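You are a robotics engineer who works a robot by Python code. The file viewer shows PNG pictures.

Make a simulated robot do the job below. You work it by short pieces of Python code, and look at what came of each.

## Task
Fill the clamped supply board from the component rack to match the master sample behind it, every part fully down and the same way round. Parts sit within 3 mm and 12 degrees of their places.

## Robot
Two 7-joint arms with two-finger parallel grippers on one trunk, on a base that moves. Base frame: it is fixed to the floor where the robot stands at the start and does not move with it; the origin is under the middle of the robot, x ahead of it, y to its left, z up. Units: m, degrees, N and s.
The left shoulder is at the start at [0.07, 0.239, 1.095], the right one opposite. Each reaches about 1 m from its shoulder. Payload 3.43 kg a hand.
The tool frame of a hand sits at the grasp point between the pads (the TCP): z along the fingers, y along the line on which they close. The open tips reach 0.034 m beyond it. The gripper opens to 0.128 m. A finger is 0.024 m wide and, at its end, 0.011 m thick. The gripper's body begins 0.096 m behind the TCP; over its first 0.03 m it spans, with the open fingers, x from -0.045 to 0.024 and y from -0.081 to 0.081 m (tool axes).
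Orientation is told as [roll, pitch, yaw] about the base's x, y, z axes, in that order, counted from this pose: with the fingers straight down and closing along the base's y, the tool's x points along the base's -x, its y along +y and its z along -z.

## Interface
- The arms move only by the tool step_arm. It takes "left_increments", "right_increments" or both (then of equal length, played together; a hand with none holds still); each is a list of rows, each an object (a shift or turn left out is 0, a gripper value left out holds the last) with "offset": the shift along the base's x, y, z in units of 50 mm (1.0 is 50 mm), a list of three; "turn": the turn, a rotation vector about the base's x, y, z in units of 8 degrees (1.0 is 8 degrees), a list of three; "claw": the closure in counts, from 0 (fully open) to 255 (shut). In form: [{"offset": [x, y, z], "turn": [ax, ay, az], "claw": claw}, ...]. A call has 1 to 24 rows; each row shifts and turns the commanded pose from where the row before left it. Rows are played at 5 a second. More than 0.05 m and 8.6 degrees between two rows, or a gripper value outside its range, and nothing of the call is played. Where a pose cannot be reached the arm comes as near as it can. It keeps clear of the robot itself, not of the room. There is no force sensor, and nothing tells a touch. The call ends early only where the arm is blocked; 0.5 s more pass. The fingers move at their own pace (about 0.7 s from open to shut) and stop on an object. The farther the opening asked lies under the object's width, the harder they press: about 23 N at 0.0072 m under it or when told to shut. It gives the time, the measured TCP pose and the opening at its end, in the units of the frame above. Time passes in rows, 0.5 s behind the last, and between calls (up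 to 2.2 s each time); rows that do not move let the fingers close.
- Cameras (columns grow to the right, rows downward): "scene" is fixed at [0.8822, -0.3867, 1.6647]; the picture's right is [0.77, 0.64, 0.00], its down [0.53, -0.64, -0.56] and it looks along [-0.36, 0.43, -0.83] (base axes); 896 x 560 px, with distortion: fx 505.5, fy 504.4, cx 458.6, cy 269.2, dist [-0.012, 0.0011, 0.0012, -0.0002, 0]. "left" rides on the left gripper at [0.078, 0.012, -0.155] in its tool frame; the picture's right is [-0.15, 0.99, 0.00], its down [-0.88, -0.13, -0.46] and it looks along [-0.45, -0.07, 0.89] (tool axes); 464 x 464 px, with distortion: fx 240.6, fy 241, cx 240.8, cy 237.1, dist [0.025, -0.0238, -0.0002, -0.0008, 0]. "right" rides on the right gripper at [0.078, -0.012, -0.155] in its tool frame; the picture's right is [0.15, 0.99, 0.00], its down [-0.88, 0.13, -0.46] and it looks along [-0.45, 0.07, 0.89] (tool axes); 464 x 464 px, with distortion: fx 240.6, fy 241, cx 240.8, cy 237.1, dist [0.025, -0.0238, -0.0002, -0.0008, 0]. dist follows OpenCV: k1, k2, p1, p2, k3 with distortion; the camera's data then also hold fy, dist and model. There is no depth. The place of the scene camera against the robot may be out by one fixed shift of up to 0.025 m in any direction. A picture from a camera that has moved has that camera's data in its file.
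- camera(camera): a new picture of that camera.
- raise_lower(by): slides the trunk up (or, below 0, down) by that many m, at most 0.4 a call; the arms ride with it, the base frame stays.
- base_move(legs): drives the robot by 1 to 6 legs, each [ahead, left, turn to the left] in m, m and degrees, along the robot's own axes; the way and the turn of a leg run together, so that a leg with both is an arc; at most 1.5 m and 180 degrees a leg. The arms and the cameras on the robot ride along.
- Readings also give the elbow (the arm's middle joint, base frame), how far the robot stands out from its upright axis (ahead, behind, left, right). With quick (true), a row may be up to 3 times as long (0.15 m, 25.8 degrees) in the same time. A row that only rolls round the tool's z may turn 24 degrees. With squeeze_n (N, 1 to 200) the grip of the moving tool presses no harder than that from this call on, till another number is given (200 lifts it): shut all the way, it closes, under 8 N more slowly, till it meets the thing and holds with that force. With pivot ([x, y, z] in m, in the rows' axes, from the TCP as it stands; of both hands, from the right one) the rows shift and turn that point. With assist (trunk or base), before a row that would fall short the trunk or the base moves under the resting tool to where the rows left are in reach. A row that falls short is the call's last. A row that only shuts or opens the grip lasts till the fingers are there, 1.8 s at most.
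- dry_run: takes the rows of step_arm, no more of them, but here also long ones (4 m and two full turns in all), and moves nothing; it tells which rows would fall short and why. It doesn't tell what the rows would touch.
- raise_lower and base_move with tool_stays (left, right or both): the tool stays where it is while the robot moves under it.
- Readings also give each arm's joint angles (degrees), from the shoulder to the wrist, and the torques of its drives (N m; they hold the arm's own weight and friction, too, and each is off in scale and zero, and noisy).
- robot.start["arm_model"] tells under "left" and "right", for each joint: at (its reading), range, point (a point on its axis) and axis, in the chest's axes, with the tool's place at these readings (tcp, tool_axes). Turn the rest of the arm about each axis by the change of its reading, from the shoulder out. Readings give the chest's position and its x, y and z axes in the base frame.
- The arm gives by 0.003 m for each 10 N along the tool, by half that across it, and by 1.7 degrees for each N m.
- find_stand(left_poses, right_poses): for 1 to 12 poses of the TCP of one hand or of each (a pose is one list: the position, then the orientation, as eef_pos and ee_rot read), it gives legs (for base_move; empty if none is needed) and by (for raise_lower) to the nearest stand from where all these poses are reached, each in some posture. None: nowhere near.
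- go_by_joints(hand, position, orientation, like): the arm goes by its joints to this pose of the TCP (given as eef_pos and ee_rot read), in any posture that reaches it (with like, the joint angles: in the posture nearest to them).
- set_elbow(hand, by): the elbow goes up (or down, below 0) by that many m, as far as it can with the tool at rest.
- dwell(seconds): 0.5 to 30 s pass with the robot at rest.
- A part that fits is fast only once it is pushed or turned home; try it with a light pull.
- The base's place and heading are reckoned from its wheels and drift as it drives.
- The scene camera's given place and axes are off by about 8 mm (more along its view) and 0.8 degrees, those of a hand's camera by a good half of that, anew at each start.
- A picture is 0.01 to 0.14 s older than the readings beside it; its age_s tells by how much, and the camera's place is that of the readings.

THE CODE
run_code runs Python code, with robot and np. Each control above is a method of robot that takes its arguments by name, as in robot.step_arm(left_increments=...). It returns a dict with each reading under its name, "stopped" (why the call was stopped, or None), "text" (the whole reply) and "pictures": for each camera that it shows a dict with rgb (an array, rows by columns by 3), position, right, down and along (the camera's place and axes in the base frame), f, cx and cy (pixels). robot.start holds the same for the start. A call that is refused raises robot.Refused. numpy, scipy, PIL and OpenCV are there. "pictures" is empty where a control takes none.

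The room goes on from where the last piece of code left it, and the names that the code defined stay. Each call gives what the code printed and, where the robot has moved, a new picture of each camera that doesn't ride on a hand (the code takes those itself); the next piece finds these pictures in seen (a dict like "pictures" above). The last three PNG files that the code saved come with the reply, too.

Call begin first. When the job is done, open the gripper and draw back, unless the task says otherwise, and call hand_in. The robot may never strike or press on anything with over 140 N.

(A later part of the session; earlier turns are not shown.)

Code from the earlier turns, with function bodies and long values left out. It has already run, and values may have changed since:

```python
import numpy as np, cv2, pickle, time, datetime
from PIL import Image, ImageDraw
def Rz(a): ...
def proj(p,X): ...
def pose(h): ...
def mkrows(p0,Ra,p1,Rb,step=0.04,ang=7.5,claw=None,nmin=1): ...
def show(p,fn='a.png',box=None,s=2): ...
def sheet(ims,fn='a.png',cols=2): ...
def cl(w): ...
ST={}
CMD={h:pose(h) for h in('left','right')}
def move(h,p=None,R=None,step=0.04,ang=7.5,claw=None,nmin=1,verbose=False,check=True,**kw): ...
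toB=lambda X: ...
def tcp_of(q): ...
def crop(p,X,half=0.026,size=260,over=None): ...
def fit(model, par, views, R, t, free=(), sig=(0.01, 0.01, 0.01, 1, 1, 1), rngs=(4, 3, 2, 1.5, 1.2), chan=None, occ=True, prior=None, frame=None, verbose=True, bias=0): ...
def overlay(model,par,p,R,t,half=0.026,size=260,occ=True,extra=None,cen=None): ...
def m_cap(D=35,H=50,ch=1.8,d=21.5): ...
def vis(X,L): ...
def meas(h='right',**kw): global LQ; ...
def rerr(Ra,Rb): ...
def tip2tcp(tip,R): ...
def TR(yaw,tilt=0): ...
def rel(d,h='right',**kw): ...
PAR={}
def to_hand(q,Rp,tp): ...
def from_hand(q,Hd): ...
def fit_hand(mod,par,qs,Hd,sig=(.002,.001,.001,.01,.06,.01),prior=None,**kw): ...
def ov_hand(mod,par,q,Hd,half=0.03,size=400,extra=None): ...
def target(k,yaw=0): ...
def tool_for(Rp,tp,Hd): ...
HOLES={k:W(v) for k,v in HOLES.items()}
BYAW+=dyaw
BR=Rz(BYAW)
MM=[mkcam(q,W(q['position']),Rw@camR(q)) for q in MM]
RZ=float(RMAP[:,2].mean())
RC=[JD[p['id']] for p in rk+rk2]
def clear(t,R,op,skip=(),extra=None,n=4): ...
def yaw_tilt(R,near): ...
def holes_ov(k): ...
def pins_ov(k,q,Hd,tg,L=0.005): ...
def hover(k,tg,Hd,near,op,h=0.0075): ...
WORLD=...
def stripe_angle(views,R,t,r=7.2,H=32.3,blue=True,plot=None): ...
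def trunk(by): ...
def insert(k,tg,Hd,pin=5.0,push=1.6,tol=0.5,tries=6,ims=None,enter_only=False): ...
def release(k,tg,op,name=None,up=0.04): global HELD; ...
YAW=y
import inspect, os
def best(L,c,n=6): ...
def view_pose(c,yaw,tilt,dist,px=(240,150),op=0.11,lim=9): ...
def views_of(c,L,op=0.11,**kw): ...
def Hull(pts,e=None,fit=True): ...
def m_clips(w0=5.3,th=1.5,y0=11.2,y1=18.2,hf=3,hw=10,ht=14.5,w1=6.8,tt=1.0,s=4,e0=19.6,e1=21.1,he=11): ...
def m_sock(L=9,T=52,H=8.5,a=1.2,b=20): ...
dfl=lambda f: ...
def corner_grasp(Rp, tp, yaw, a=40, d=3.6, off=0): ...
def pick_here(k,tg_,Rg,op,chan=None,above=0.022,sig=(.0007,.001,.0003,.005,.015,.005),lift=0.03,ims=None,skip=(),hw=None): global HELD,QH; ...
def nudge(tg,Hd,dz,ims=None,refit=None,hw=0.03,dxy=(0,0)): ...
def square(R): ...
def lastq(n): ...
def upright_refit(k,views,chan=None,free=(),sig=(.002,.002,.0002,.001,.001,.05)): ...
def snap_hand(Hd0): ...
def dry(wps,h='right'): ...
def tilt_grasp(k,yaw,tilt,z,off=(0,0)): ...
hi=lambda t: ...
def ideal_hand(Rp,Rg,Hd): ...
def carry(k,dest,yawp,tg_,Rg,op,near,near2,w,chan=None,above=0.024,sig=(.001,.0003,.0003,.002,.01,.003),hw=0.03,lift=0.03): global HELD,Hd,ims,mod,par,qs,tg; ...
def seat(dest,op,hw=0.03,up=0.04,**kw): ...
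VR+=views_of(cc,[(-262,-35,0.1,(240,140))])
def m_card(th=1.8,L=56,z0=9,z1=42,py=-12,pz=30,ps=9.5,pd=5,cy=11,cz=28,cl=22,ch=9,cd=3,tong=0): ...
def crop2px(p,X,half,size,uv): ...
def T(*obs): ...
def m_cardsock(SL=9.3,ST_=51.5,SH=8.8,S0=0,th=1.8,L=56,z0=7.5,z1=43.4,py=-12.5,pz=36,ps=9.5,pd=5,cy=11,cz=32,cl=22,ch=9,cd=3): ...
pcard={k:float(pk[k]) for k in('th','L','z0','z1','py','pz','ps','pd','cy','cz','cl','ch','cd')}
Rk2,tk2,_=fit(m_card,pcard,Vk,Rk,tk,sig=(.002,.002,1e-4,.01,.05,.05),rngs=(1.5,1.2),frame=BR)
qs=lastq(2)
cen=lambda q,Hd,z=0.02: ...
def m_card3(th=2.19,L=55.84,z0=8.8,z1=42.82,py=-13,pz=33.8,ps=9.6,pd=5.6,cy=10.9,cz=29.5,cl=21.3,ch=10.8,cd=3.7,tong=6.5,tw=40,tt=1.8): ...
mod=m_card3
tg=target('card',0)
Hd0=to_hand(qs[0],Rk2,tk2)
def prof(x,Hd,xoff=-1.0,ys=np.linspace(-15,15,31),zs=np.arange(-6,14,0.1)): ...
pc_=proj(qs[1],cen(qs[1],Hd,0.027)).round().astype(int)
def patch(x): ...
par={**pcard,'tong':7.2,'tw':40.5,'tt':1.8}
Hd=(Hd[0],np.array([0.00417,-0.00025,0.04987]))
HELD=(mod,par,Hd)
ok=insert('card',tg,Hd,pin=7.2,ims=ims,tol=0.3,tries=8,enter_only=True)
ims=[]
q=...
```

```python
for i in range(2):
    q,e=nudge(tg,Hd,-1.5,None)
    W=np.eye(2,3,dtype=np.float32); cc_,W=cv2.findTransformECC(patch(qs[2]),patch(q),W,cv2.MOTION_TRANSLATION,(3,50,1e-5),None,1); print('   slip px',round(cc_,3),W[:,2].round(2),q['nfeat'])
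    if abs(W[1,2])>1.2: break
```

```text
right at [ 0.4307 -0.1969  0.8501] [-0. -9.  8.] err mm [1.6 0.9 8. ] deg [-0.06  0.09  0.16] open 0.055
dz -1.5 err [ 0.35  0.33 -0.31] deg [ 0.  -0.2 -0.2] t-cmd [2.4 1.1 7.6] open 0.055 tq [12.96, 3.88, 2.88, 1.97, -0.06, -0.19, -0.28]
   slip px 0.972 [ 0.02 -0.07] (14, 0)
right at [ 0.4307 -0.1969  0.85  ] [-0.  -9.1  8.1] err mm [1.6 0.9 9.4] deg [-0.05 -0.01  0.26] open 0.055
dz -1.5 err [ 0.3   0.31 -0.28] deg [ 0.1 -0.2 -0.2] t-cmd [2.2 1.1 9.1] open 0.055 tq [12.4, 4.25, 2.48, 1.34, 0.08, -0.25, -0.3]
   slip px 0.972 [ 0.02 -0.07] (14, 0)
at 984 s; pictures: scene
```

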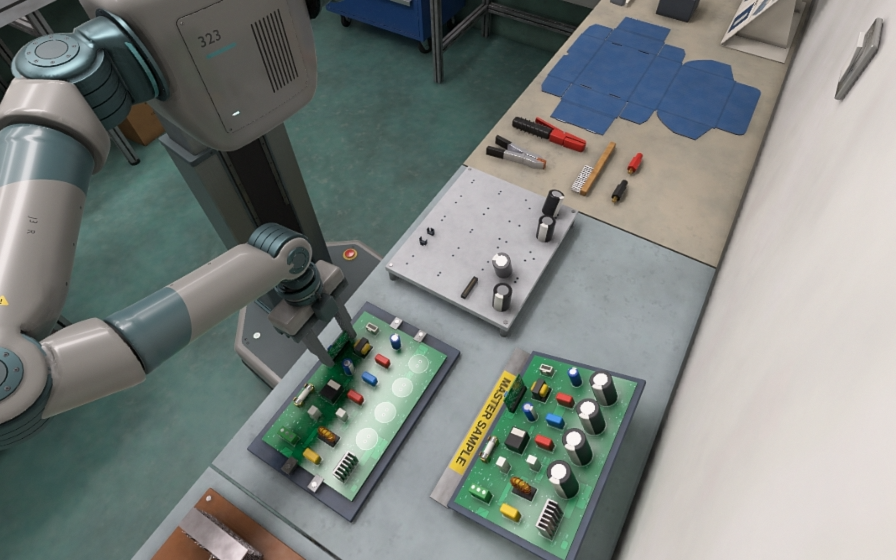

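```python
rel([0,0,0.0056],check=False,step=0.003); release('card',tg,0.066,up=0.045); q=meas()[0]
ims=[overlay(mod,par,q,*tg,0.04,380)]
mc,pcap=PAR['cap']
for k in('capA','capB','capC','capD'):
    _,_,R,t=WORLD[k]; c=t+R[:,2]*0.025; Vv=vis(c,RC)+vis(c,VR)
    if k in('capB','capD'): R=BR.copy(); t=np.r_[t[:2],RZ]
    sg=(.002,.002,.0002,.002,.002,1e-3) if k in('capB','capD') else (.002,.002,.002,.05,.05,1e-3)
    R,t,_=fit(m_cap,{a:pcap[a] for a in('D','H','ch','d')},Vv,R,t,sig=sg,rngs=(2,1.5,1.2))
    a,w=stripe_angle(Vv,R,t,r=13.5,H=50.4,blue=False); R=R@Rz(a)
    R,t,_=fit(mc,pcap,Vv,R,t,sig=sg[:5]+(0.1,),rngs=(2,1.5,1.2))
    WORLD[k]=(mc,pcap,R,t); z=R[:,2]
    print(k,len(Vv),(toB(t)*1e3).round(2),'lean %.1f toward %.1f'%(np.degrees(np.arccos(z[2])),np.degrees(np.arctan2(z[1],z[0]))),'stripe az %.1f'%np.degrees(np.arctan2(R[1,0],R[0,0])),'w',round(w))
    Vb=sorted(Vv,key=lambda p:np.linalg.norm(p['position']-c))
    ims+=[overlay(mc,pcap,p,R,t,0.04,380) for p in Vb[:3]]
print('holes',((HOLES['cap1']-target('cap1')[1])@BR*1e3).round(1))
sheet(ims[1:]+ims[:1],'a.png',5)
```

```text
fit n 973 good 845 med px 0.16 sd mm [0.07 0.09 0.09] deg [0.1 0.1 0.1] {}
fit n 1122 good 979 med px 0.18 sd mm [0.07 0.09 0.09] deg [0.1 0.2 0.5] {}
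capA 8 [110.79 541.63  30.57] lean 16.0 toward 81.1 stripe az -9.6 w 61
fit n 1301 good 1282 med px 0.16 sd mm [0.05 0.06 0.06] deg [0.1 0.1 0.1] {}
fit n 1585 good 1562 med px 0.15 sd mm [0.05 0.05 0.06] deg [0.1 0.1 0.2] {}
capB 10 [128.36 478.87  25.77] lean 0.2 toward 177.1 stripe az -82.1 w 59
fit n 2223 good 2103 med px 0.20 sd mm [0.04 0.04 0.04] deg [0.1 0.1 0.1] {}
fit n 2701 good 2578 med px 0.18 sd mm [0.04 0.04 0.03] deg [0.1 0.1 0.1] {}
capC 16 [ 96.62 354.08  30.88] lean 16.4 toward -89.1 stripe az -179.8 w 59
fit n 1453 good 1361 med px 0.19 sd mm [0.04 0.03 0.03] deg [0.  0.1 0.1] {}
fit n 1646 good 1552 med px 0.19 sd mm [0.03 0.03 0.03] deg [0.  0.  0.2] {}
capD 12 [128.25 283.84  25.8 ] lean 0.2 toward -125.6 stripe az -81.2 w 59
holes [[-0.   5.   0.1]
 [ 0.  -5.   0.1]]
at 987 s; pictures: scene, a.png
```

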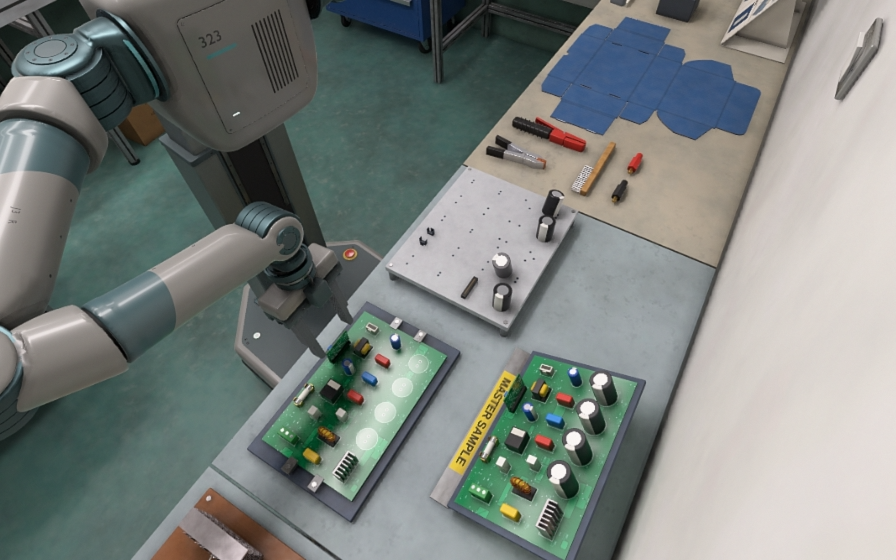

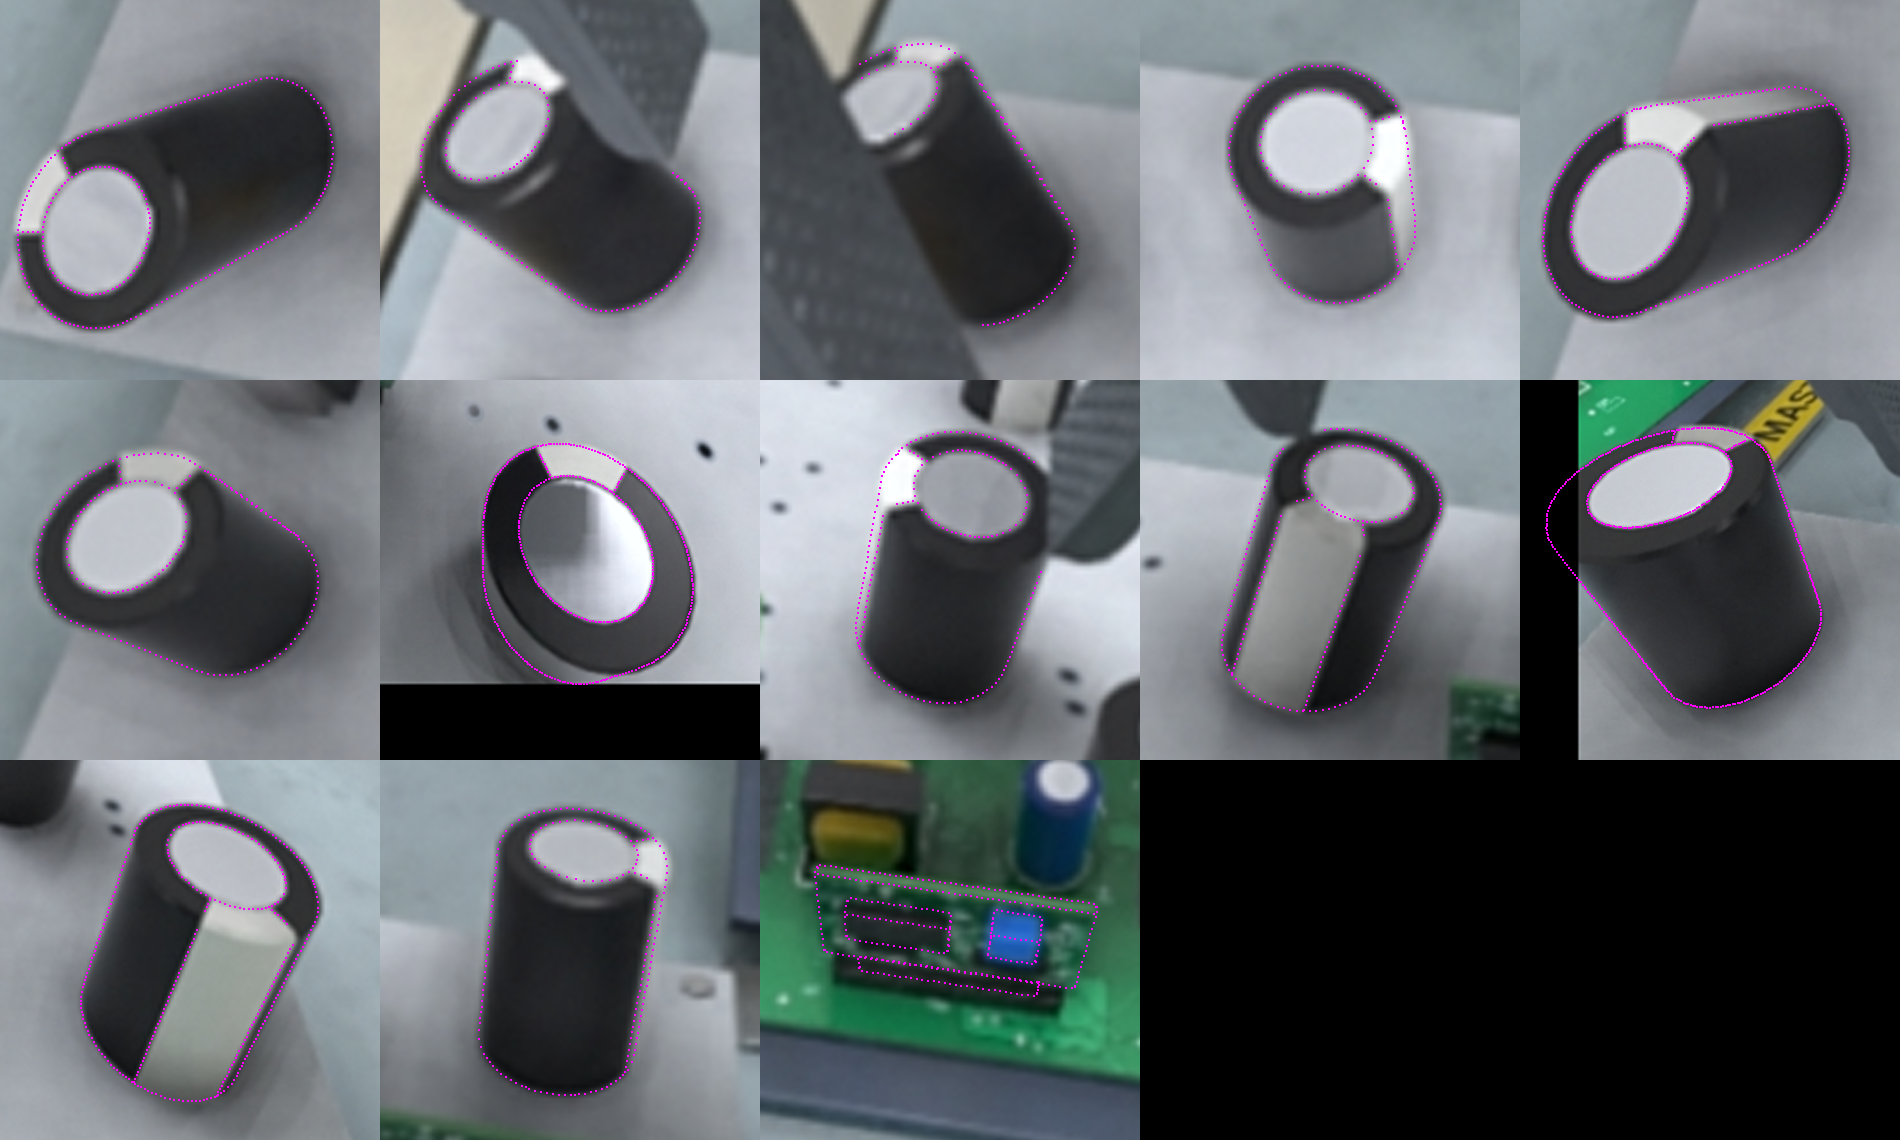

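```python
def cap_grasp(k,yaw,tilt,z=24):
    mod,par,R,t=WORLD[k]; Rg=TR(yaw,tilt); p=t+R[:,2]*(z+10)*1e-3
    return tip2tcp(p+Rg[:,2]*0.010,Rg),Rg
def plan(k,dest,yaw,tilt,near2,z=22,op=0.044):
    tg_,Rg=cap_grasp(k,yaw,tilt,z); Hx=(Rg.T@WORLD[k][2],Rg.T@(WORLD[k][3]-tg_)); tt,Rt=tool_for(*target(dest,-90),Hx); y2,t2=yaw_tilt(Rt,near2)
    y0,t0_=yaw_tilt(CMD['right'][1],YAW); c0=hi(CMD['right'][0])
    w=[(c0,y0,t0_)]+([(c0,y0,0),(hi(tg_),yaw,0)] if abs(yaw-y0)>40 and max(abs(t0_),abs(tilt))>20 else [])+[(hi(tg_),yaw,tilt),(tg_,yaw,tilt),(hi(tg_),yaw,tilt),(hi(tt),y2,t2),(tt,y2,t2)]
    print(k,yaw,tilt,'->',round(y2,1),round(t2,1),dry(w),clear(tg_,Rg,op),clear(tt,Rt,op),'Hx',(Hx[1]*1e3).round(1),'axis.y',Hx[0][1,2].round(3))
    return tg_,Rg
for tilt in(8,12,16,20): plan('capA','cap1',-98.9,tilt,-172)
plan('capC','cap3',-89.1,16.4,8)
plan('capC','cap3',-89.1,8,8)
```

```text
capA -98.9 8 -> -171.3 24.0 (9 rows) right hand would fall short: row 4, 5, 6 (row 4: joint 2 at its end (1 is at the shoulder); short by 0.009 m and 2.0 degrees; anot [(4.8, 'capA'), (23.7, 'rack')] [(15.1, 'cl1b'), (15.4, 'cl1'), (18.0, 'board'), (27.1, 'jig')] Hx [-13.   -0.3  53.2] axis.y -0.0
capA -98.9 12 -> -171.3 28.0 OK [(4.8, 'capA'), (23.0, 'rack')] [(14.9, 'cl1'), (15.8, 'cl1b'), (17.5, 'board'), (26.6, 'jig')] Hx [-15.   -0.3  52.3] axis.y -0.0
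capA -98.9 16 -> -171.3 32.0 OK [(4.8, 'capA'), (22.3, 'rack'), (28.9, 'capB')] [(14.8, 'cl1'), (15.9, 'cl1b'), (17.2, 'board'), (26.3, 'jig')] Hx [-17.   -0.3  51.1] axis.y -0.0
capA -98.9 20 -> -171.3 36.0 OK [(4.8, 'capA'), (21.7, 'rack'), (27.1, 'capB')] [(15.5, 'cl1'), (16.0, 'cl1b'), (16.8, 'board'), (25.9, 'jig')] Hx [-18.8  -0.3  49.9] axis.y -0.0
capC -89.1 16.4 -> 8.7 0.0 OK [(4.8, 'capC'), (22.5, 'rack'), (22.8, 'capD'), (26.3, 'rsock')] [(22.0, 'board')] Hx [-0.  -0.3 56. ] axis.y 0.0
capC -89.1 8 -> 8.7 -8.4 OK [(4.8, 'capC'), (23.9, 'rack'), (25.7, 'capD'), (26.4, 'rsock')] [(20.4, 'board'), (29.5, 'jig')] Hx [ 4.7 -0.3 55.7] axis.y 0.0
at 987 s; pictures: scene
```

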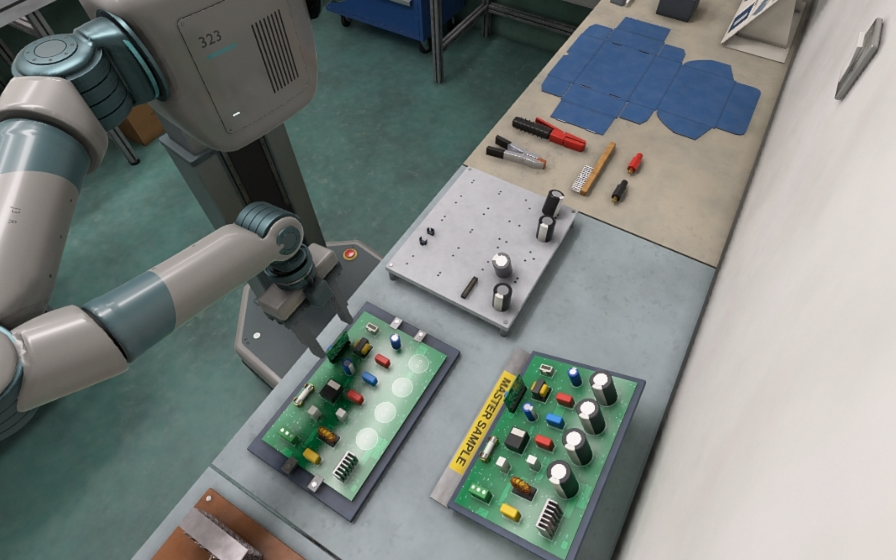

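```python
def dryR(wps,h='right'):
    p0,Ra=CMD[h]; rows=[]
    for p,R in wps:
        n=max(1,int(np.ceil(max(np.linalg.norm(rerr(R,Ra))/45,np.linalg.norm(p-p0)/0.25)))); rows+=mkrows(p0,Ra,p,R,1,360,None,n); p0,Ra=p,R
    d=robot.dry_run(**{h+'_increments':rows})['text']
    return 'OK' if 'every row is in reach' in d else '(%d rows) '%len(rows)+d[:110]
def gen_grasp(k,phi,lam,z=22):
    mod,par,R,t=WORLD[k]; b=np.array([np.sin(np.radians(lam))*np.cos(np.radians(phi)),np.sin(np.radians(lam))*np.sin(np.radians(phi)),np.cos(np.radians(lam))])
    zt=-b; ax=R[:,2]; xt=-(ax-(ax@b)*b); xt/=np.linalg.norm(xt); Rg=np.c_[xt,np.cross(zt,xt),zt]
    p=t+ax*(z+10)*1e-3; return tip2tcp(p+zt*0.010,Rg),Rg
for phi in(-120,-140,-160,180):
    for lam in(14,18,22):
        tg_,Rg=gen_grasp('capA',phi,lam); Hx=(Rg.T@WORLD['capA'][2],Rg.T@(WORLD['capA'][3]-tg_)); tt,Rt=tool_for(*target('cap1',-90),Hx)
        print(phi,lam,np.round(yaw_tilt(Rg,30)),np.round(yaw_tilt(Rt,-30)),dryR([(hi(CMD['right'][0]),CMD['right'][1]),(hi(tg_),Rg),(tg_,Rg),(hi(tg_),Rg),(hi(tt),Rt),(tt,Rt)]),clear(tg_,Rg,0.044,n=3),clear(tt,Rt,0.044,n=2))
```

```text
-120 14 [ 71. -14.] [ -1. -29.] OK [(4.8, 'capA'), (21.1, 'rack'), (25.4, 'capB')] [(17.4, 'board'), (17.4, 'cl1')]
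-120 18 [ 70. -18.] [ -3. -33.] OK [(4.8, 'capA'), (20.2, 'rack'), (22.8, 'capB')] [(17.0, 'board'), (18.2, 'cl1')]
-120 22 [ 69. -22.] [ -4. -37.] OK [(4.8, 'capA'), (19.5, 'rack'), (20.0, 'capB')] [(16.8, 'board'), (18.7, 'cl1')]
-140 14 [ 62. -13.] [-11. -28.] OK [(4.8, 'capA'), (19.8, 'rack'), (22.9, 'capB')] [(17.5, 'board'), (19.7, 'cl1')]
-140 18 [ 59. -17.] [-14. -32.] OK [(4.8, 'capA'), (18.7, 'rack'), (21.3, 'capB')] [(17.2, 'board'), (20.8, 'cl1')]
-140 22 [ 57. -21.] [-16. -36.] OK [(4.8, 'capA'), (17.8, 'rack'), (20.2, 'capB')] [(16.9, 'board'), (21.0, 'red1')]
-160 14 [ 53. -12.] [-20. -26.] (9 rows) right hand would fall short: row 4, 5, 6 (row 4: joint 2 at its end (1 is at the shoulder); short by 0.01 m an [(4.8, 'capA'), (18.7, 'rack'), (21.7, 'capB')] [(17.8, 'board'), (20.4, 'red1')]
-160 18 [ 48. -16.] [-25. -29.] (9 rows) right hand would fall short: row 5, 6 (row 5: joint 2 at its end (1 is at the shoulder); short by 0.07 m and 0 [(4.8, 'capA'), (17.5, 'rack'), (20.9, 'capB')] [(17.4, 'board'), (19.4, 'red1')]
-160 22 [ 45. -20.] [-29. -33.] OK [(4.8, 'capA'), (16.4, 'rack'), (20.6, 'capB')] [(17.1, 'board'), (18.8, 'red1')]
180 14 [ 44. -10.] [-29. -23.] (9 rows) right hand would fall short: row 4, 5, 6 (row 4: joint 2 at its end (1 is at the shoulder); short by 0.031 m a [(4.8, 'capA'), (17.9, 'rack'), (20.3, 'capB')] [(18.0, 'red1'), (18.1, 'board')]
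180 18 [ 38. -14.] [-36. -26.] (9 rows) right hand would fall short: row 4, 5, 6 (row 4: joint 2 at its end (1 is at the shoulder); short by 0.029 m a [(4.8, 'capA'), (16.4, 'rack'), (19.5, 'capB')] [(17.8, 'board'), (17.9, 'red1')]
180 22 [ 32. -18.] [-41. -29.] (9 rows) right hand would fall short: row 4, 5, 6 (row 4: joint 2 at its end (1 is at the shoulder); short by 0.028 m a [(4.8, 'capA'), (15.3, 'rack'), (19.6, 'capB')] [(17.4, 'board'), (18.2, 'el1')]
at 987 s; pictures: scene
```

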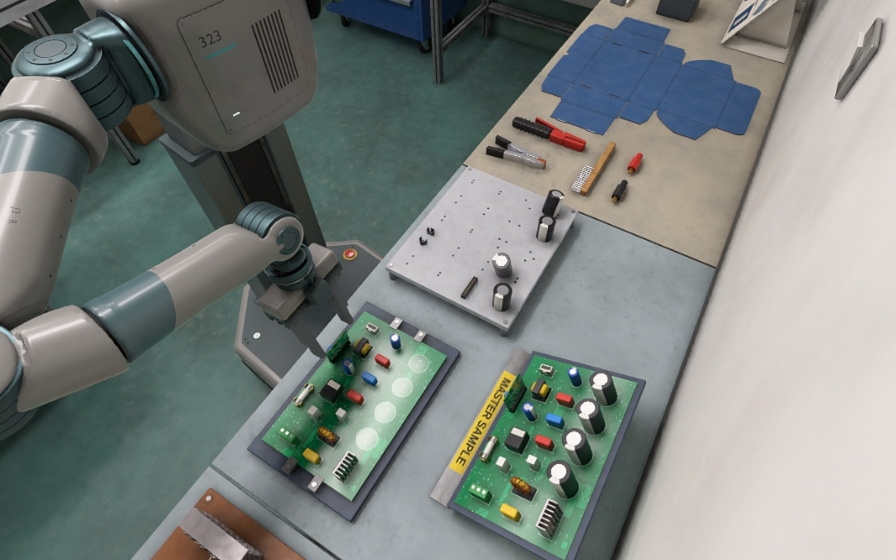

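```python
k='capA'; tg_,Rg=gen_grasp(k,-133,16); Hx=(Rg.T@WORLD[k][2],Rg.T@(WORLD[k][3]-tg_)); tt,Rt=tool_for(*target('cap1',-90),Hx)
print(dryR([(hi(CMD['right'][0]),CMD['right'][1]),(hi(tg_),Rg),(tg_,Rg),(hi(tg_),Rg),(hi(tt),Rt),(tt,Rt)]),clear(tg_,Rg,0.046),tg_,tt)
move('right',hi(CMD['right'][0])); move('right',hi(tg_),Rg,claw=cl(0.046)); YAW=yaw_tilt(Rg,60)[0]; CMD['right']=(pose('right')[0],CMD['right'][1]); print(ST['right_joint angles'])
q0=meas()[0]; print(q0['nfeat'],q0['rms'])
_,_,Rp,tp=WORLD[k]
R_,t_,_=fit(mc,pcap,[q0],Rp,tp,sig=(.001,.001,.0005,.01,.01,.05),rngs=(2,1.5,1.2)); print((t_-tp)*1e3,rerr(R_,Rp))
print([clear(tg_+[0,0,dz],Rg,0.046,n=2) for dz in(0,0.01,0.02,0.03,0.04)])
sheet([show(q0,None,s=1.3),overlay(mc,pcap,q0,Rp,tp,0.04,600)],'a.png',3)
```

```text
OK [(5.8, 'capA'), (19.6, 'rack'), (22.3, 'capB')] [0.559  0.3182 0.8845] [ 0.5517 -0.1205  0.8528]
[89.3, -20.5, -97.8, 66.8, -98.5, 70.8, -155.2]
(0, 8) 0.03864466520933708
fit n 170 good 170 med px 0.16 sd mm [0.15 0.19 0.39] deg [0.3 0.3 1. ] {}
[-0.0861  0.007  -0.2848] [-0.1416 -0.121   0.0159]
[[(5.8, 'capA'), (19.6, 'rack')], [(5.0, 'capA'), (24.3, 'capB')], [(4.1, 'capA'), (26.2, 'capB')], [(4.6, 'capA'), (28.5, 'capB')], [(9.7, 'capA')]]
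at 991 s; pictures: scene, a.png
```

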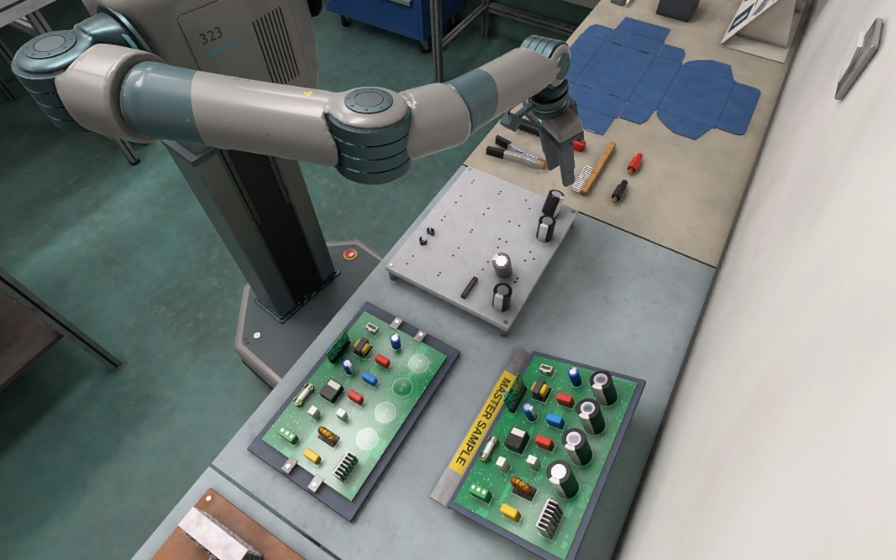

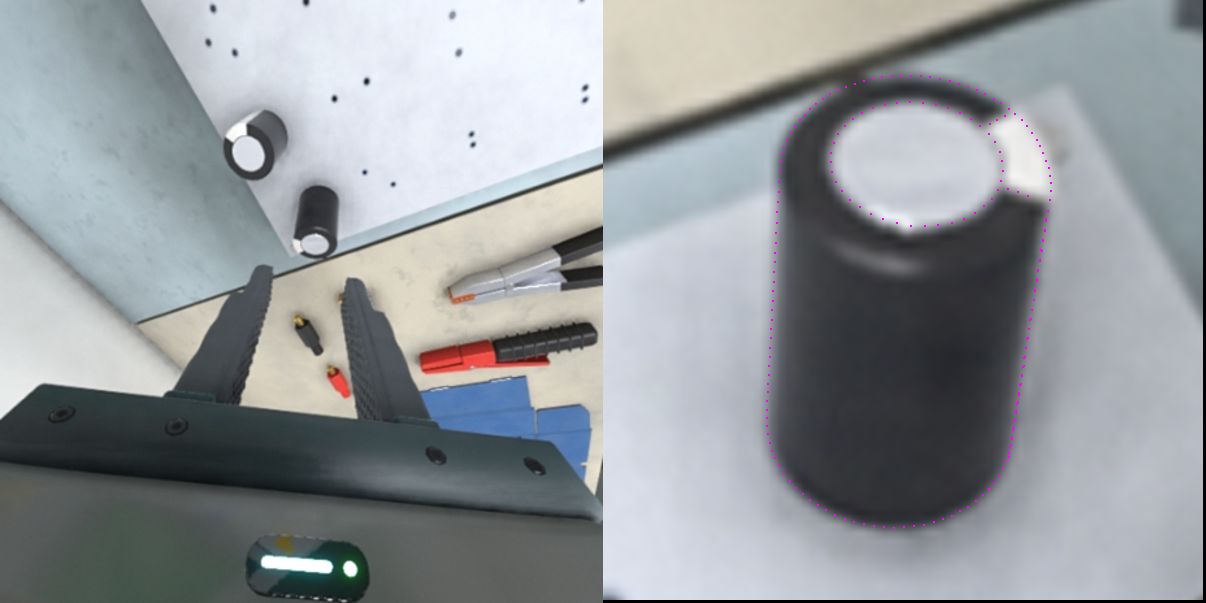

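```python
ims=[]; Hd=pick_here(k,tg_,Rg,0.046,above=0.038,ims=ims,sig=(.001,.0007,.0004,.005,.02,.02),lift=0.03); mod,par=HELD[:2]; qs=list(QH)
sheet(ims,'a.png',4)
```

```text
clear [(5.8, 'capA'), (19.6, 'rack'), (22.3, 'capB')]
servo 3 err mm [ 0.04 -0.6  -1.88] deg [-0.01 -0.06 -0.16] (0, 6) 0.13
servo 1 err mm [-0.56  0.26  0.4 ] deg [ 0.03 -0.07 -0.21] (0, 5) 0.07
servo 4 err mm [ 0.34 -0.17  1.12] deg [ 0.03 -0.07 -0.19] (0, 4) 0.07
closed on 0.0337
holding 0.0337
fit n 274 good 263 med px 0.09 sd mm [0.1  0.07 0.2 ] deg [0.2 0.2 0.4] {}
  in hand: moved mm [-0.1   0.64  0.36] deg [0.1 0.5 0. ]  t [15.97 -0.2  51.21]
at 1002 s; pictures: scene, a.png
```

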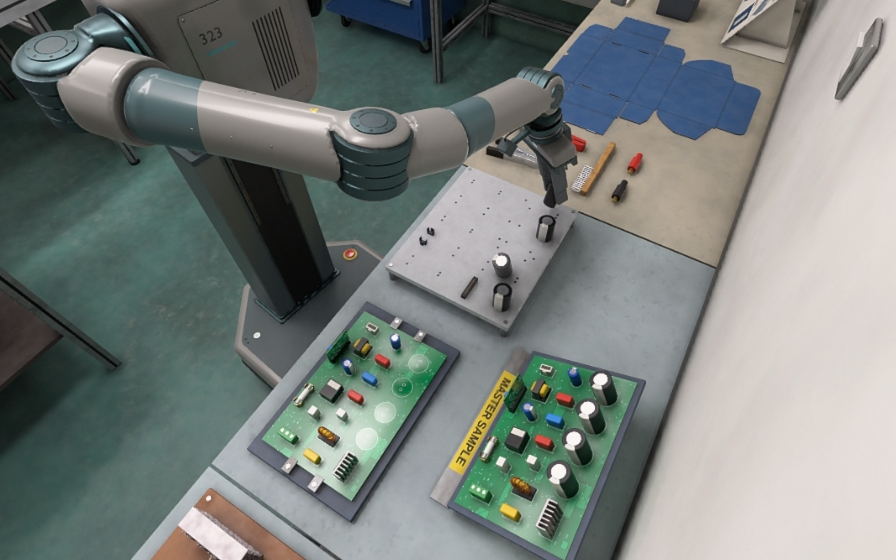

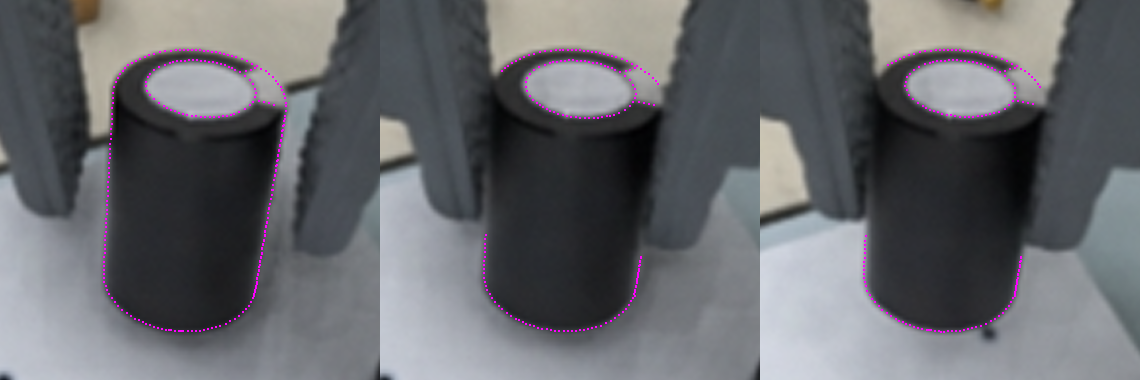

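```python
dest='cap1'; tg=target(dest,-90); tt,Rt=tool_for(*tg,Hd)
move('right',hi(CMD['right'][0])); move('right',hi(tt),Rt); YAW=yaw_tilt(Rt,-10)[0]
q=hover(dest,tg,Hd,-10,0.0344); qs.append(q)
Hd=fit_hand(mod,par,qs,Hd,sig=(.001,.0007,.0004,.005,.02,.02)); HELD=(mod,par,Hd); fit_hand(mod,par,[q],Hd,sig=(.001,.0007,.0004,.005,.02,.02))
sheet([show(q,None,s=1.3),ov_hand(mod,par,q,Hd,0.045,600,extra=holes_ov(dest)+pins_ov(dest,q,Hd,tg))],'a.png',4)
```

```text
yaw,tilt -8.7 -30.7
clear [(16.8, 'board'), (18.1, 'cl1'), (20.6, 'cl1b'), (25.6, 'red1')]
[91.8, 31.4, -105.5, 129.7, -127.4, 88.3, -69.1]
servo 2 err mm [ 0.68 -0.74  1.42] deg [0.07 0.06 0.14] (58, 0) 0.08
fit n 411 good 399 med px 0.11 sd mm [0.09 0.06 0.18] deg [0.2 0.2 0.4] {}
  in hand: moved mm [-0.07  0.03  0.27] deg [0.  0.1 0.1]  t [15.91 -0.18 51.49]
fit n 138 good 136 med px 0.12 sd mm [0.14 0.1  0.26] deg [0.3 0.3 0.5] {}
  in hand: moved mm [-0.04  0.05  0.27] deg [-0.   0.1  0. ]  t [15.87 -0.13 51.76]
at 1010 s; pictures: scene, a.png
```

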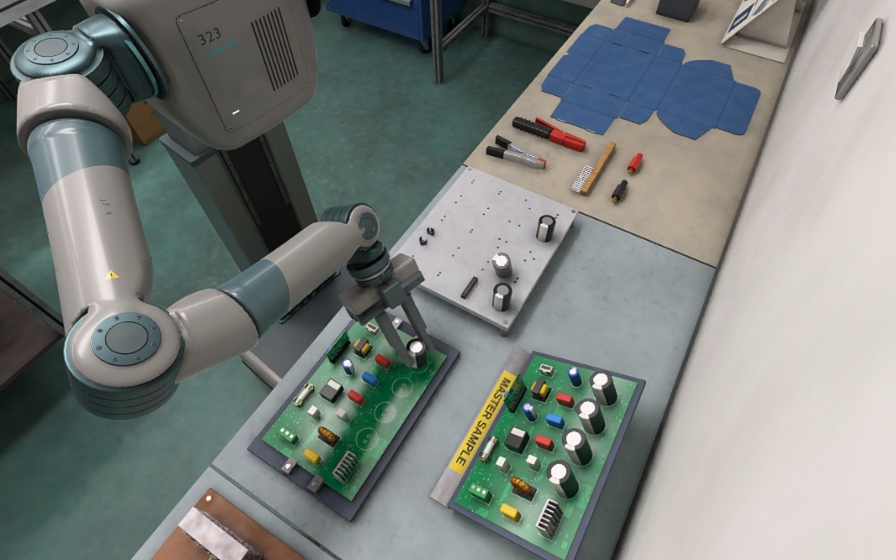

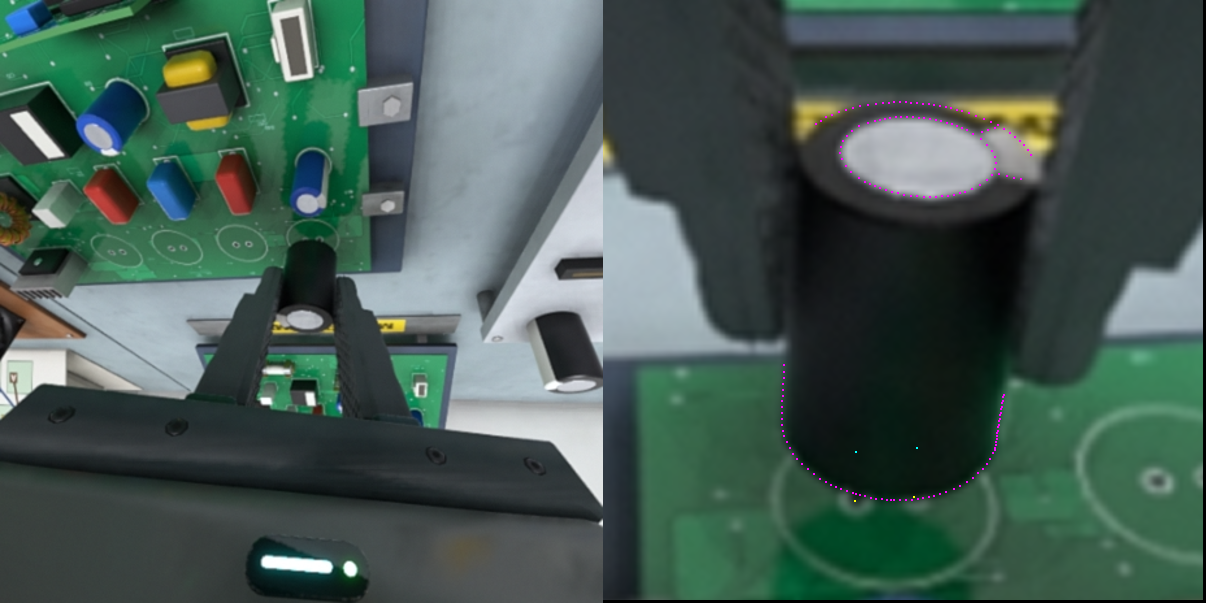

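```python
seat(dest,0.046,hw=0.045,up=0.05)
```

```text
above err [0.28 0.03 5.94] deg [-0.1  0.1 -0.2] lag [ 0.3  0.2 -0.7] 56 tq [22.17, 3.04, 6.96, 3.06]
enter err [0.58 0.33 2.04] deg [-0.1  0.1 -0.2] lag [ 0.6  0.5 -0.7] 51 tq [22.13, 3.43, 7.2, 3.21]
down err [ 0.37 -0.12 -0.22] deg [-0.1 -0.  -0.3] lag [ 0.3  0.1 -0.5] 52 tq [20.77, 2.99, 5.79, 4.15]
push err [ 0.34 -0.11 -0.2 ] deg [-0.1 -0.  -0.3] lag [0.3 0.1 1.4] 51 tq [18.41, 2.34, 4.88, 4.48]
at 1019 s; pictures: scene, a.png
```

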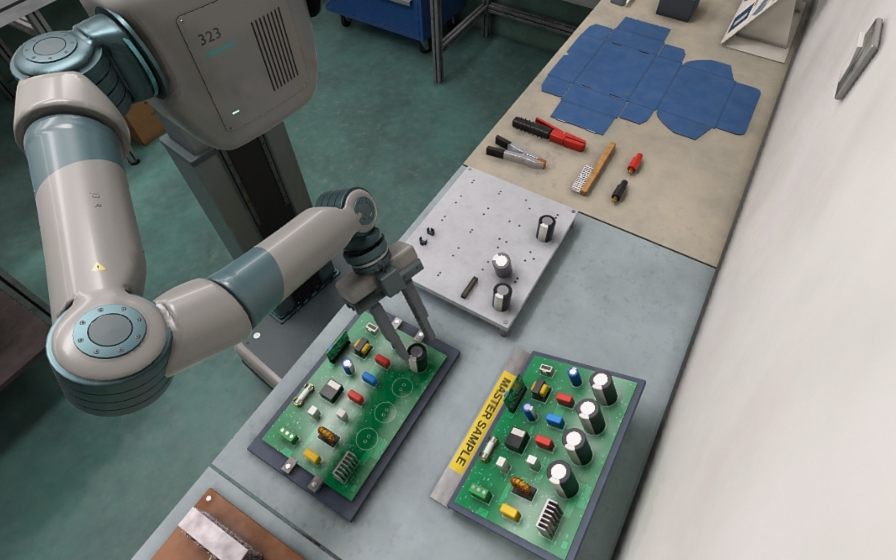

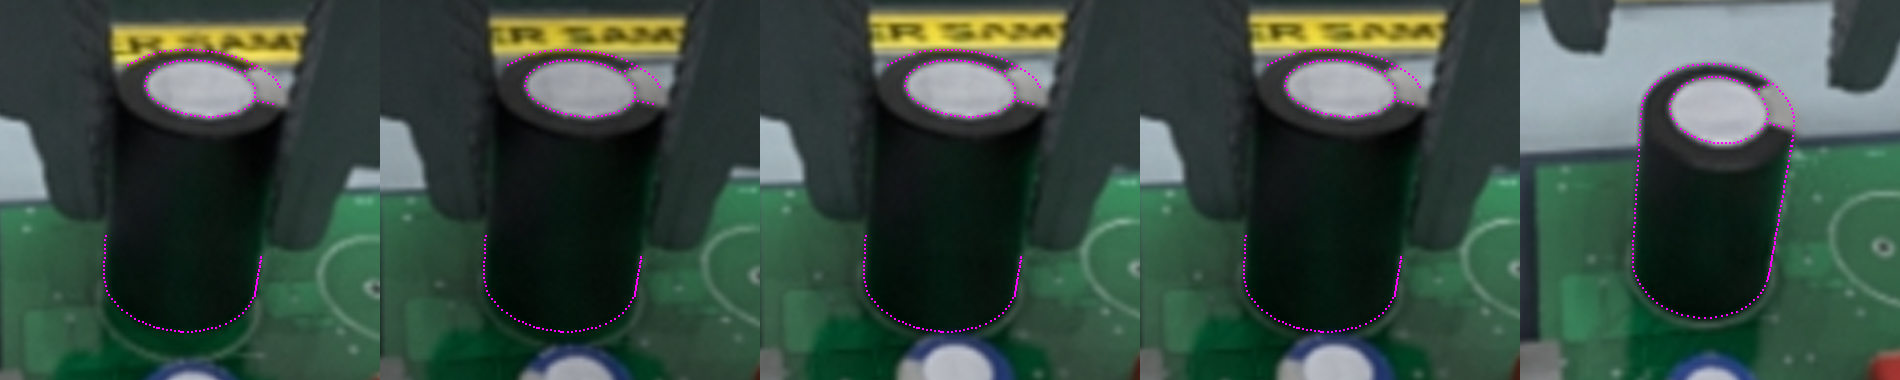

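```python
for d_ in('cap1','cap2','cap3','cap4','el1','el2'):
    R_,t_=target(d_,0); big=d_.startswith('cap'); c=t_+[0,0,0.05 if big else 0.032]
    Vm=[p for p in MM if 20<proj(p,c)[0]<444 and 10<proj(p,c)[1]<255]
    print(d_,[np.round(stripe_angle([p],R_,t_,r=13.5 if big else 7.2,H=50.4 if big else 32.3,blue=not big)).tolist() for p in Vm], 'placed yaw',None if d_ not in WORLD else round(np.degrees(np.arctan2(WORLD[d_][2][1,0],WORLD[d_][2][0,0]))-BYAW))
tg_,Rg=plan('capC','cap3',-89.1,6,8,op=0.046)
carry('capC','cap3',-90,tg_,Rg,0.046,-89,8,0.0344,above=0.038,sig=(.001,.0007,.0004,.005,.02,.02),hw=0.045)
```

```text
cap1 [] placed yaw -90
cap2 [] placed yaw None
cap3 [] placed yaw None
cap4 [] placed yaw None
el1 [[89.0, 66.0], [90.0, 63.0], [89.0, 67.0]] placed yaw 90
el2 [[-1.0, 61.0], [-1.0, 60.0], [-1.0, 63.0], [-1.0, 61.0], [-0.0, 68.0]] placed yaw 0
capC -89.1 6 -> 8.7 -10.4 OK [(5.8, 'capC'), (24.3, 'rack'), (26.1, 'capD'), (26.5, 'rsock')] [(20.0, 'board'), (29.1, 'jig')] Hx [ 5.8 -0.3 55.5] axis.y 0.0
clear [(5.8, 'capC'), (24.3, 'rack'), (26.1, 'capD'), (26.5, 'rsock')]
[88.0, 4.6, -94.3, 87.5, -90.9, 79.4, -8.3]
servo 2 err mm [0.3  0.34 0.49] deg [-0.3   0.12  0.11] (0, 15) 0.06
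servo 0 err mm [ 0.36  0.23 -0.95] deg [-0.28  0.07  0.13] (0, 17) 0.08
servo 2 err mm [-0.16 -0.07 -0.4 ] deg [-0.28  0.13  0.14] (0, 17) 0.06
closed on 0.0337
holding 0.0337
fit n 292 good 288 med px 0.09 sd mm [0.11 0.08 0.21] deg [0.1 0.1 0.2] {}
  in hand: moved mm [0.27 0.59 0.03] deg [-0.  -0.2 -0.1]  t [ 5.45 -0.24 55.89]
yaw,tilt 8.5 -9.9
clear [(20.4, 'board'), (29.5, 'jig')]
[93.5, 47.2, -102.6, 116.7, -101.5, 75.4, -117.2]
servo 2 err mm [ 0.39 -0.56  0.22] deg [ 0.19 -0.1  -0.05] (108, 0) 0.09
fit n 438 good 434 med px 0.09 sd mm [0.1  0.07 0.21] deg [0.1 0.1 0.3] {}
  in hand: moved mm [-0.01  0.26  0.02] deg [ 0.  -0.4 -0.4]  t [ 5.44 -0.24 55.91]
opening 0.0337
at 1039 s; pictures: scene, a.png
```

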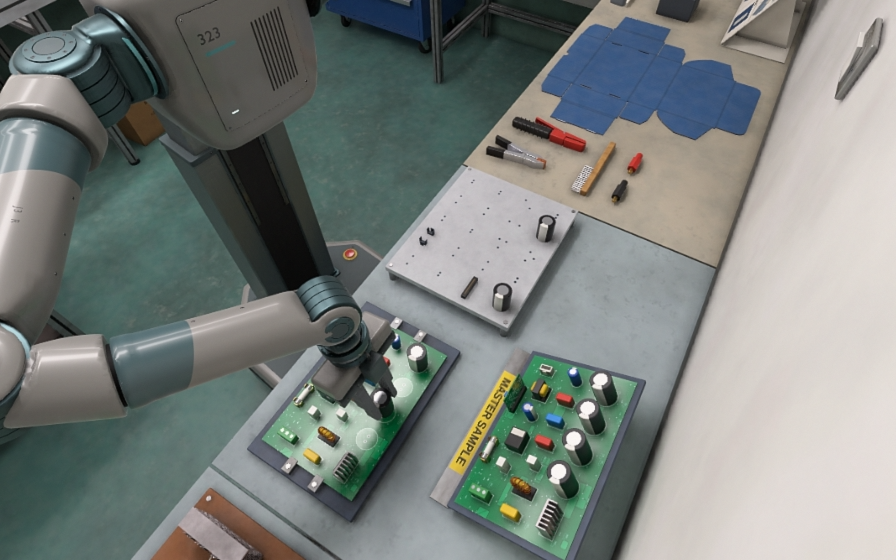

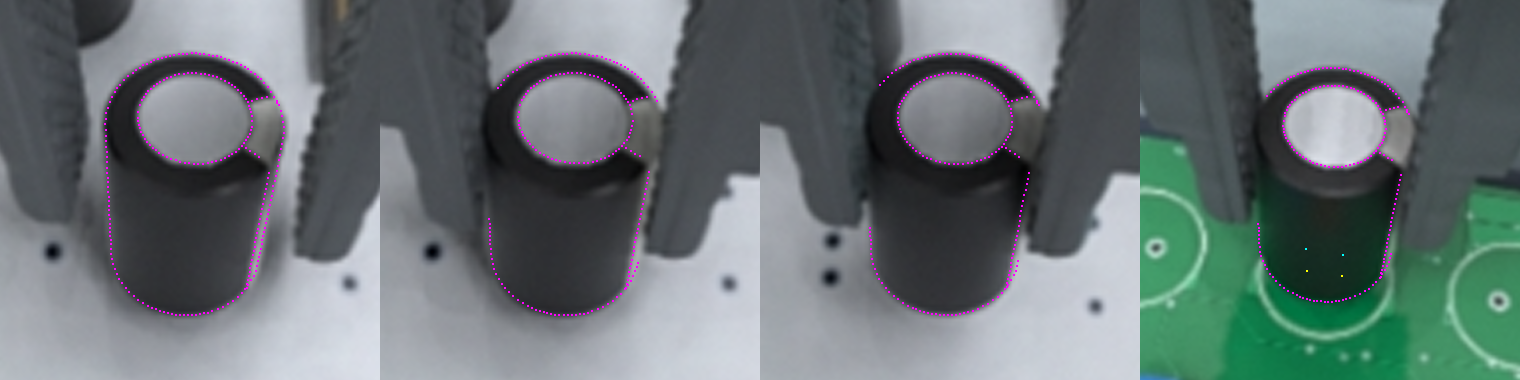

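```python
ok=seat('cap3',0.046,hw=0.045,up=0.05); os.replace('a.png','b.png')
if ok:
    tg_,Rg=plan('capD','cap4',-82,0,-82,op=0.045)
    tg_,Rg=plan('capD','cap4',-82,-8,-82,op=0.045)
    tg_,Rg=plan('capB','cap2',-82,6,-82,op=0.045)
    tg_,Rg=plan('capB','cap2',-82,0,-82,op=0.045)
Image.open('b.png').save('b.png')
```

```text
above err [ 0.4  -0.15  6.4 ] deg [-0.2  0.1  0.2] lag [ 0.4  0.1 -0.3] 103 tq [21.7, 3.29, 7.85, 2.02]
enter err [-0.38 -0.33  2.26] deg [-0.2  0.1  0.2] lag [-0.3 -0.2 -0.5] 100 tq [21.67, 4.28, 7.81, 3.06]
down err [-0.36 -0.46  0.22] deg [-0.2  0.1  0.2] lag [-0.2 -0.3 -0.1] 99 tq [21.34, 3.58, 7.92, 2.14]
push err [-0.34 -0.37 -0.04] deg [-0.2  0.   0.2] lag [-0.3 -0.2  1.6] 96 tq [20.09, 3.08, 6.92, 2.89]
capD -82 0 -> -82.8 -0.1 OK [(5.3, 'capD'), (21.7, 'rack')] [(15.5, 'wh1'), (17.3, 'tor'), (21.9, 'board'), (23.0, 'sink')] Hx [ 0.1 -0.2 56. ] axis.y -0.002
capD -82 -8 -> -82.8 -8.1 OK [(5.3, 'capD'), (20.1, 'rack')] [(15.5, 'wh1'), (16.2, 'tor'), (20.3, 'board'), (21.7, 'sink')] Hx [ 4.5 -0.2 55.7] axis.y -0.002
capB -82 6 -> -81.9 6.0 OK [(5.2, 'capB'), (20.5, 'rack')] [(11.1, 'blue'), (11.3, 'red1'), (20.7, 'board'), (27.5, 'cap3')] Hx [-3.4 -0.2 55.8] axis.y -0.003
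capB -82 0 -> -81.9 0.0 OK [(5.2, 'capB'), (21.7, 'rack')] [(10.9, 'red1'), (11.1, 'blue'), (21.9, 'board'), (29.5, 'cap1')] Hx [-0.  -0.2 56. ] axis.y -0.003
at 1049 s; pictures: scene, b.png
```

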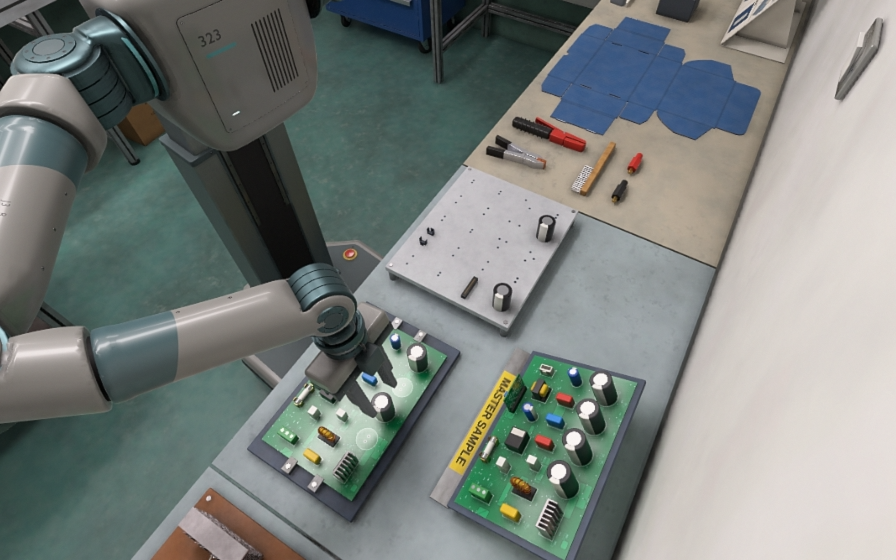

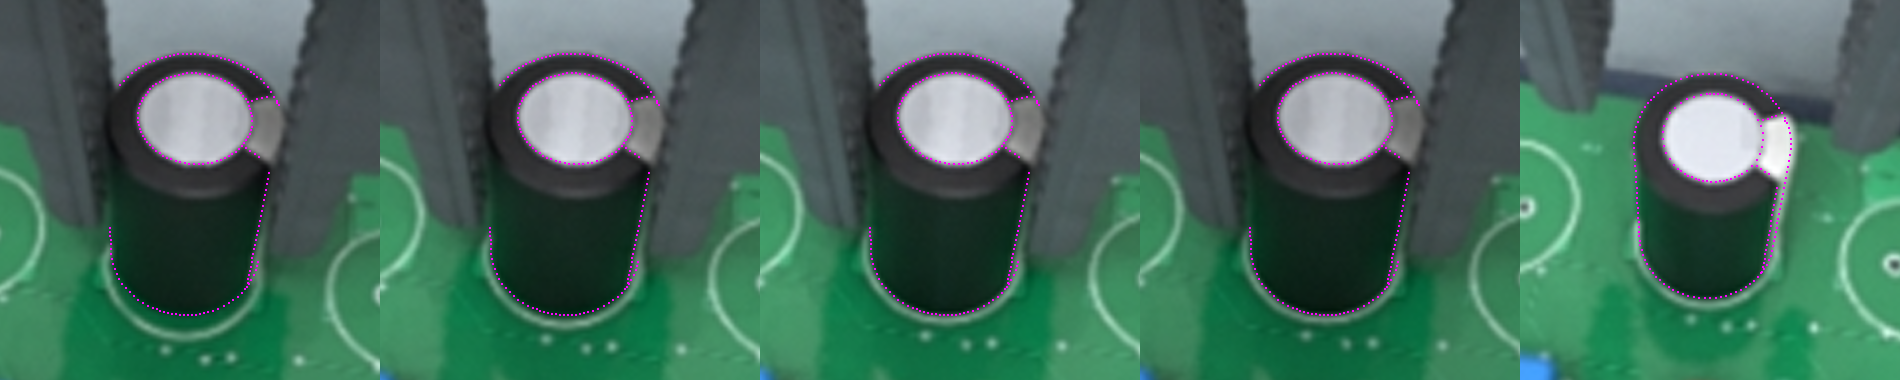

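```python
tg_,Rg=cap_grasp('capD',-82,-4,22)
carry('capD','cap4',-90,tg_,Rg,0.045,-82,-82,0.0344,above=0.036,sig=(.001,.0007,.0004,.005,.02,.02),hw=0.045)
```

```text
clear [(5.2, 'capD'), (20.9, 'rack')]
[87.9, 4.7, -94.8, 81.4, -92.8, 88.5, -21.6]
servo 1 err mm [ 0.09 -0.18 -0.91] deg [-0.07  0.19 -0.11] (0, 11) 0.06
servo 1 err mm [0.46 0.29 0.77] deg [-0.05  0.11 -0.09] (0, 7) 0.06
servo 3 err mm [ 0.12 -0.34  0.05] deg [-0.07  0.11 -0.11] (0, 6) 0.05
closed on 0.0339
holding 0.0339
fit n 246 good 245 med px 0.11 sd mm [0.11 0.09 0.23] deg [0.1 0.1 0.3] {}
  in hand: moved mm [ 0.3   0.12 -0.37] deg [ 0.1 -0.3  0.1]  t [ 2.36 -0.21 55.31]
yaw,tilt -82.9 -3.8
clear [(18.5, 'tor'), (20.6, 'board'), (20.7, 'wh1'), (22.2, 'sink')]
[89.4, 48.2, -95.7, 107.6, -94.9, 87.2, -38.1]
servo 1 err mm [-0.36 -0.55 -0.26] deg [-0.28 -0.43  0.3 ] (50, 0) 0.12
fit n 369 good 363 med px 0.09 sd mm [0.1  0.08 0.24] deg [0.1 0.1 0.4] {}
  in hand: moved mm [ 0.12  0.26 -0.42] deg [ 0.2 -0.4  0.4]  t [ 2.47 -0.24 54.89]
opening 0.0339
at 1067 s; pictures: scene, a.png
```

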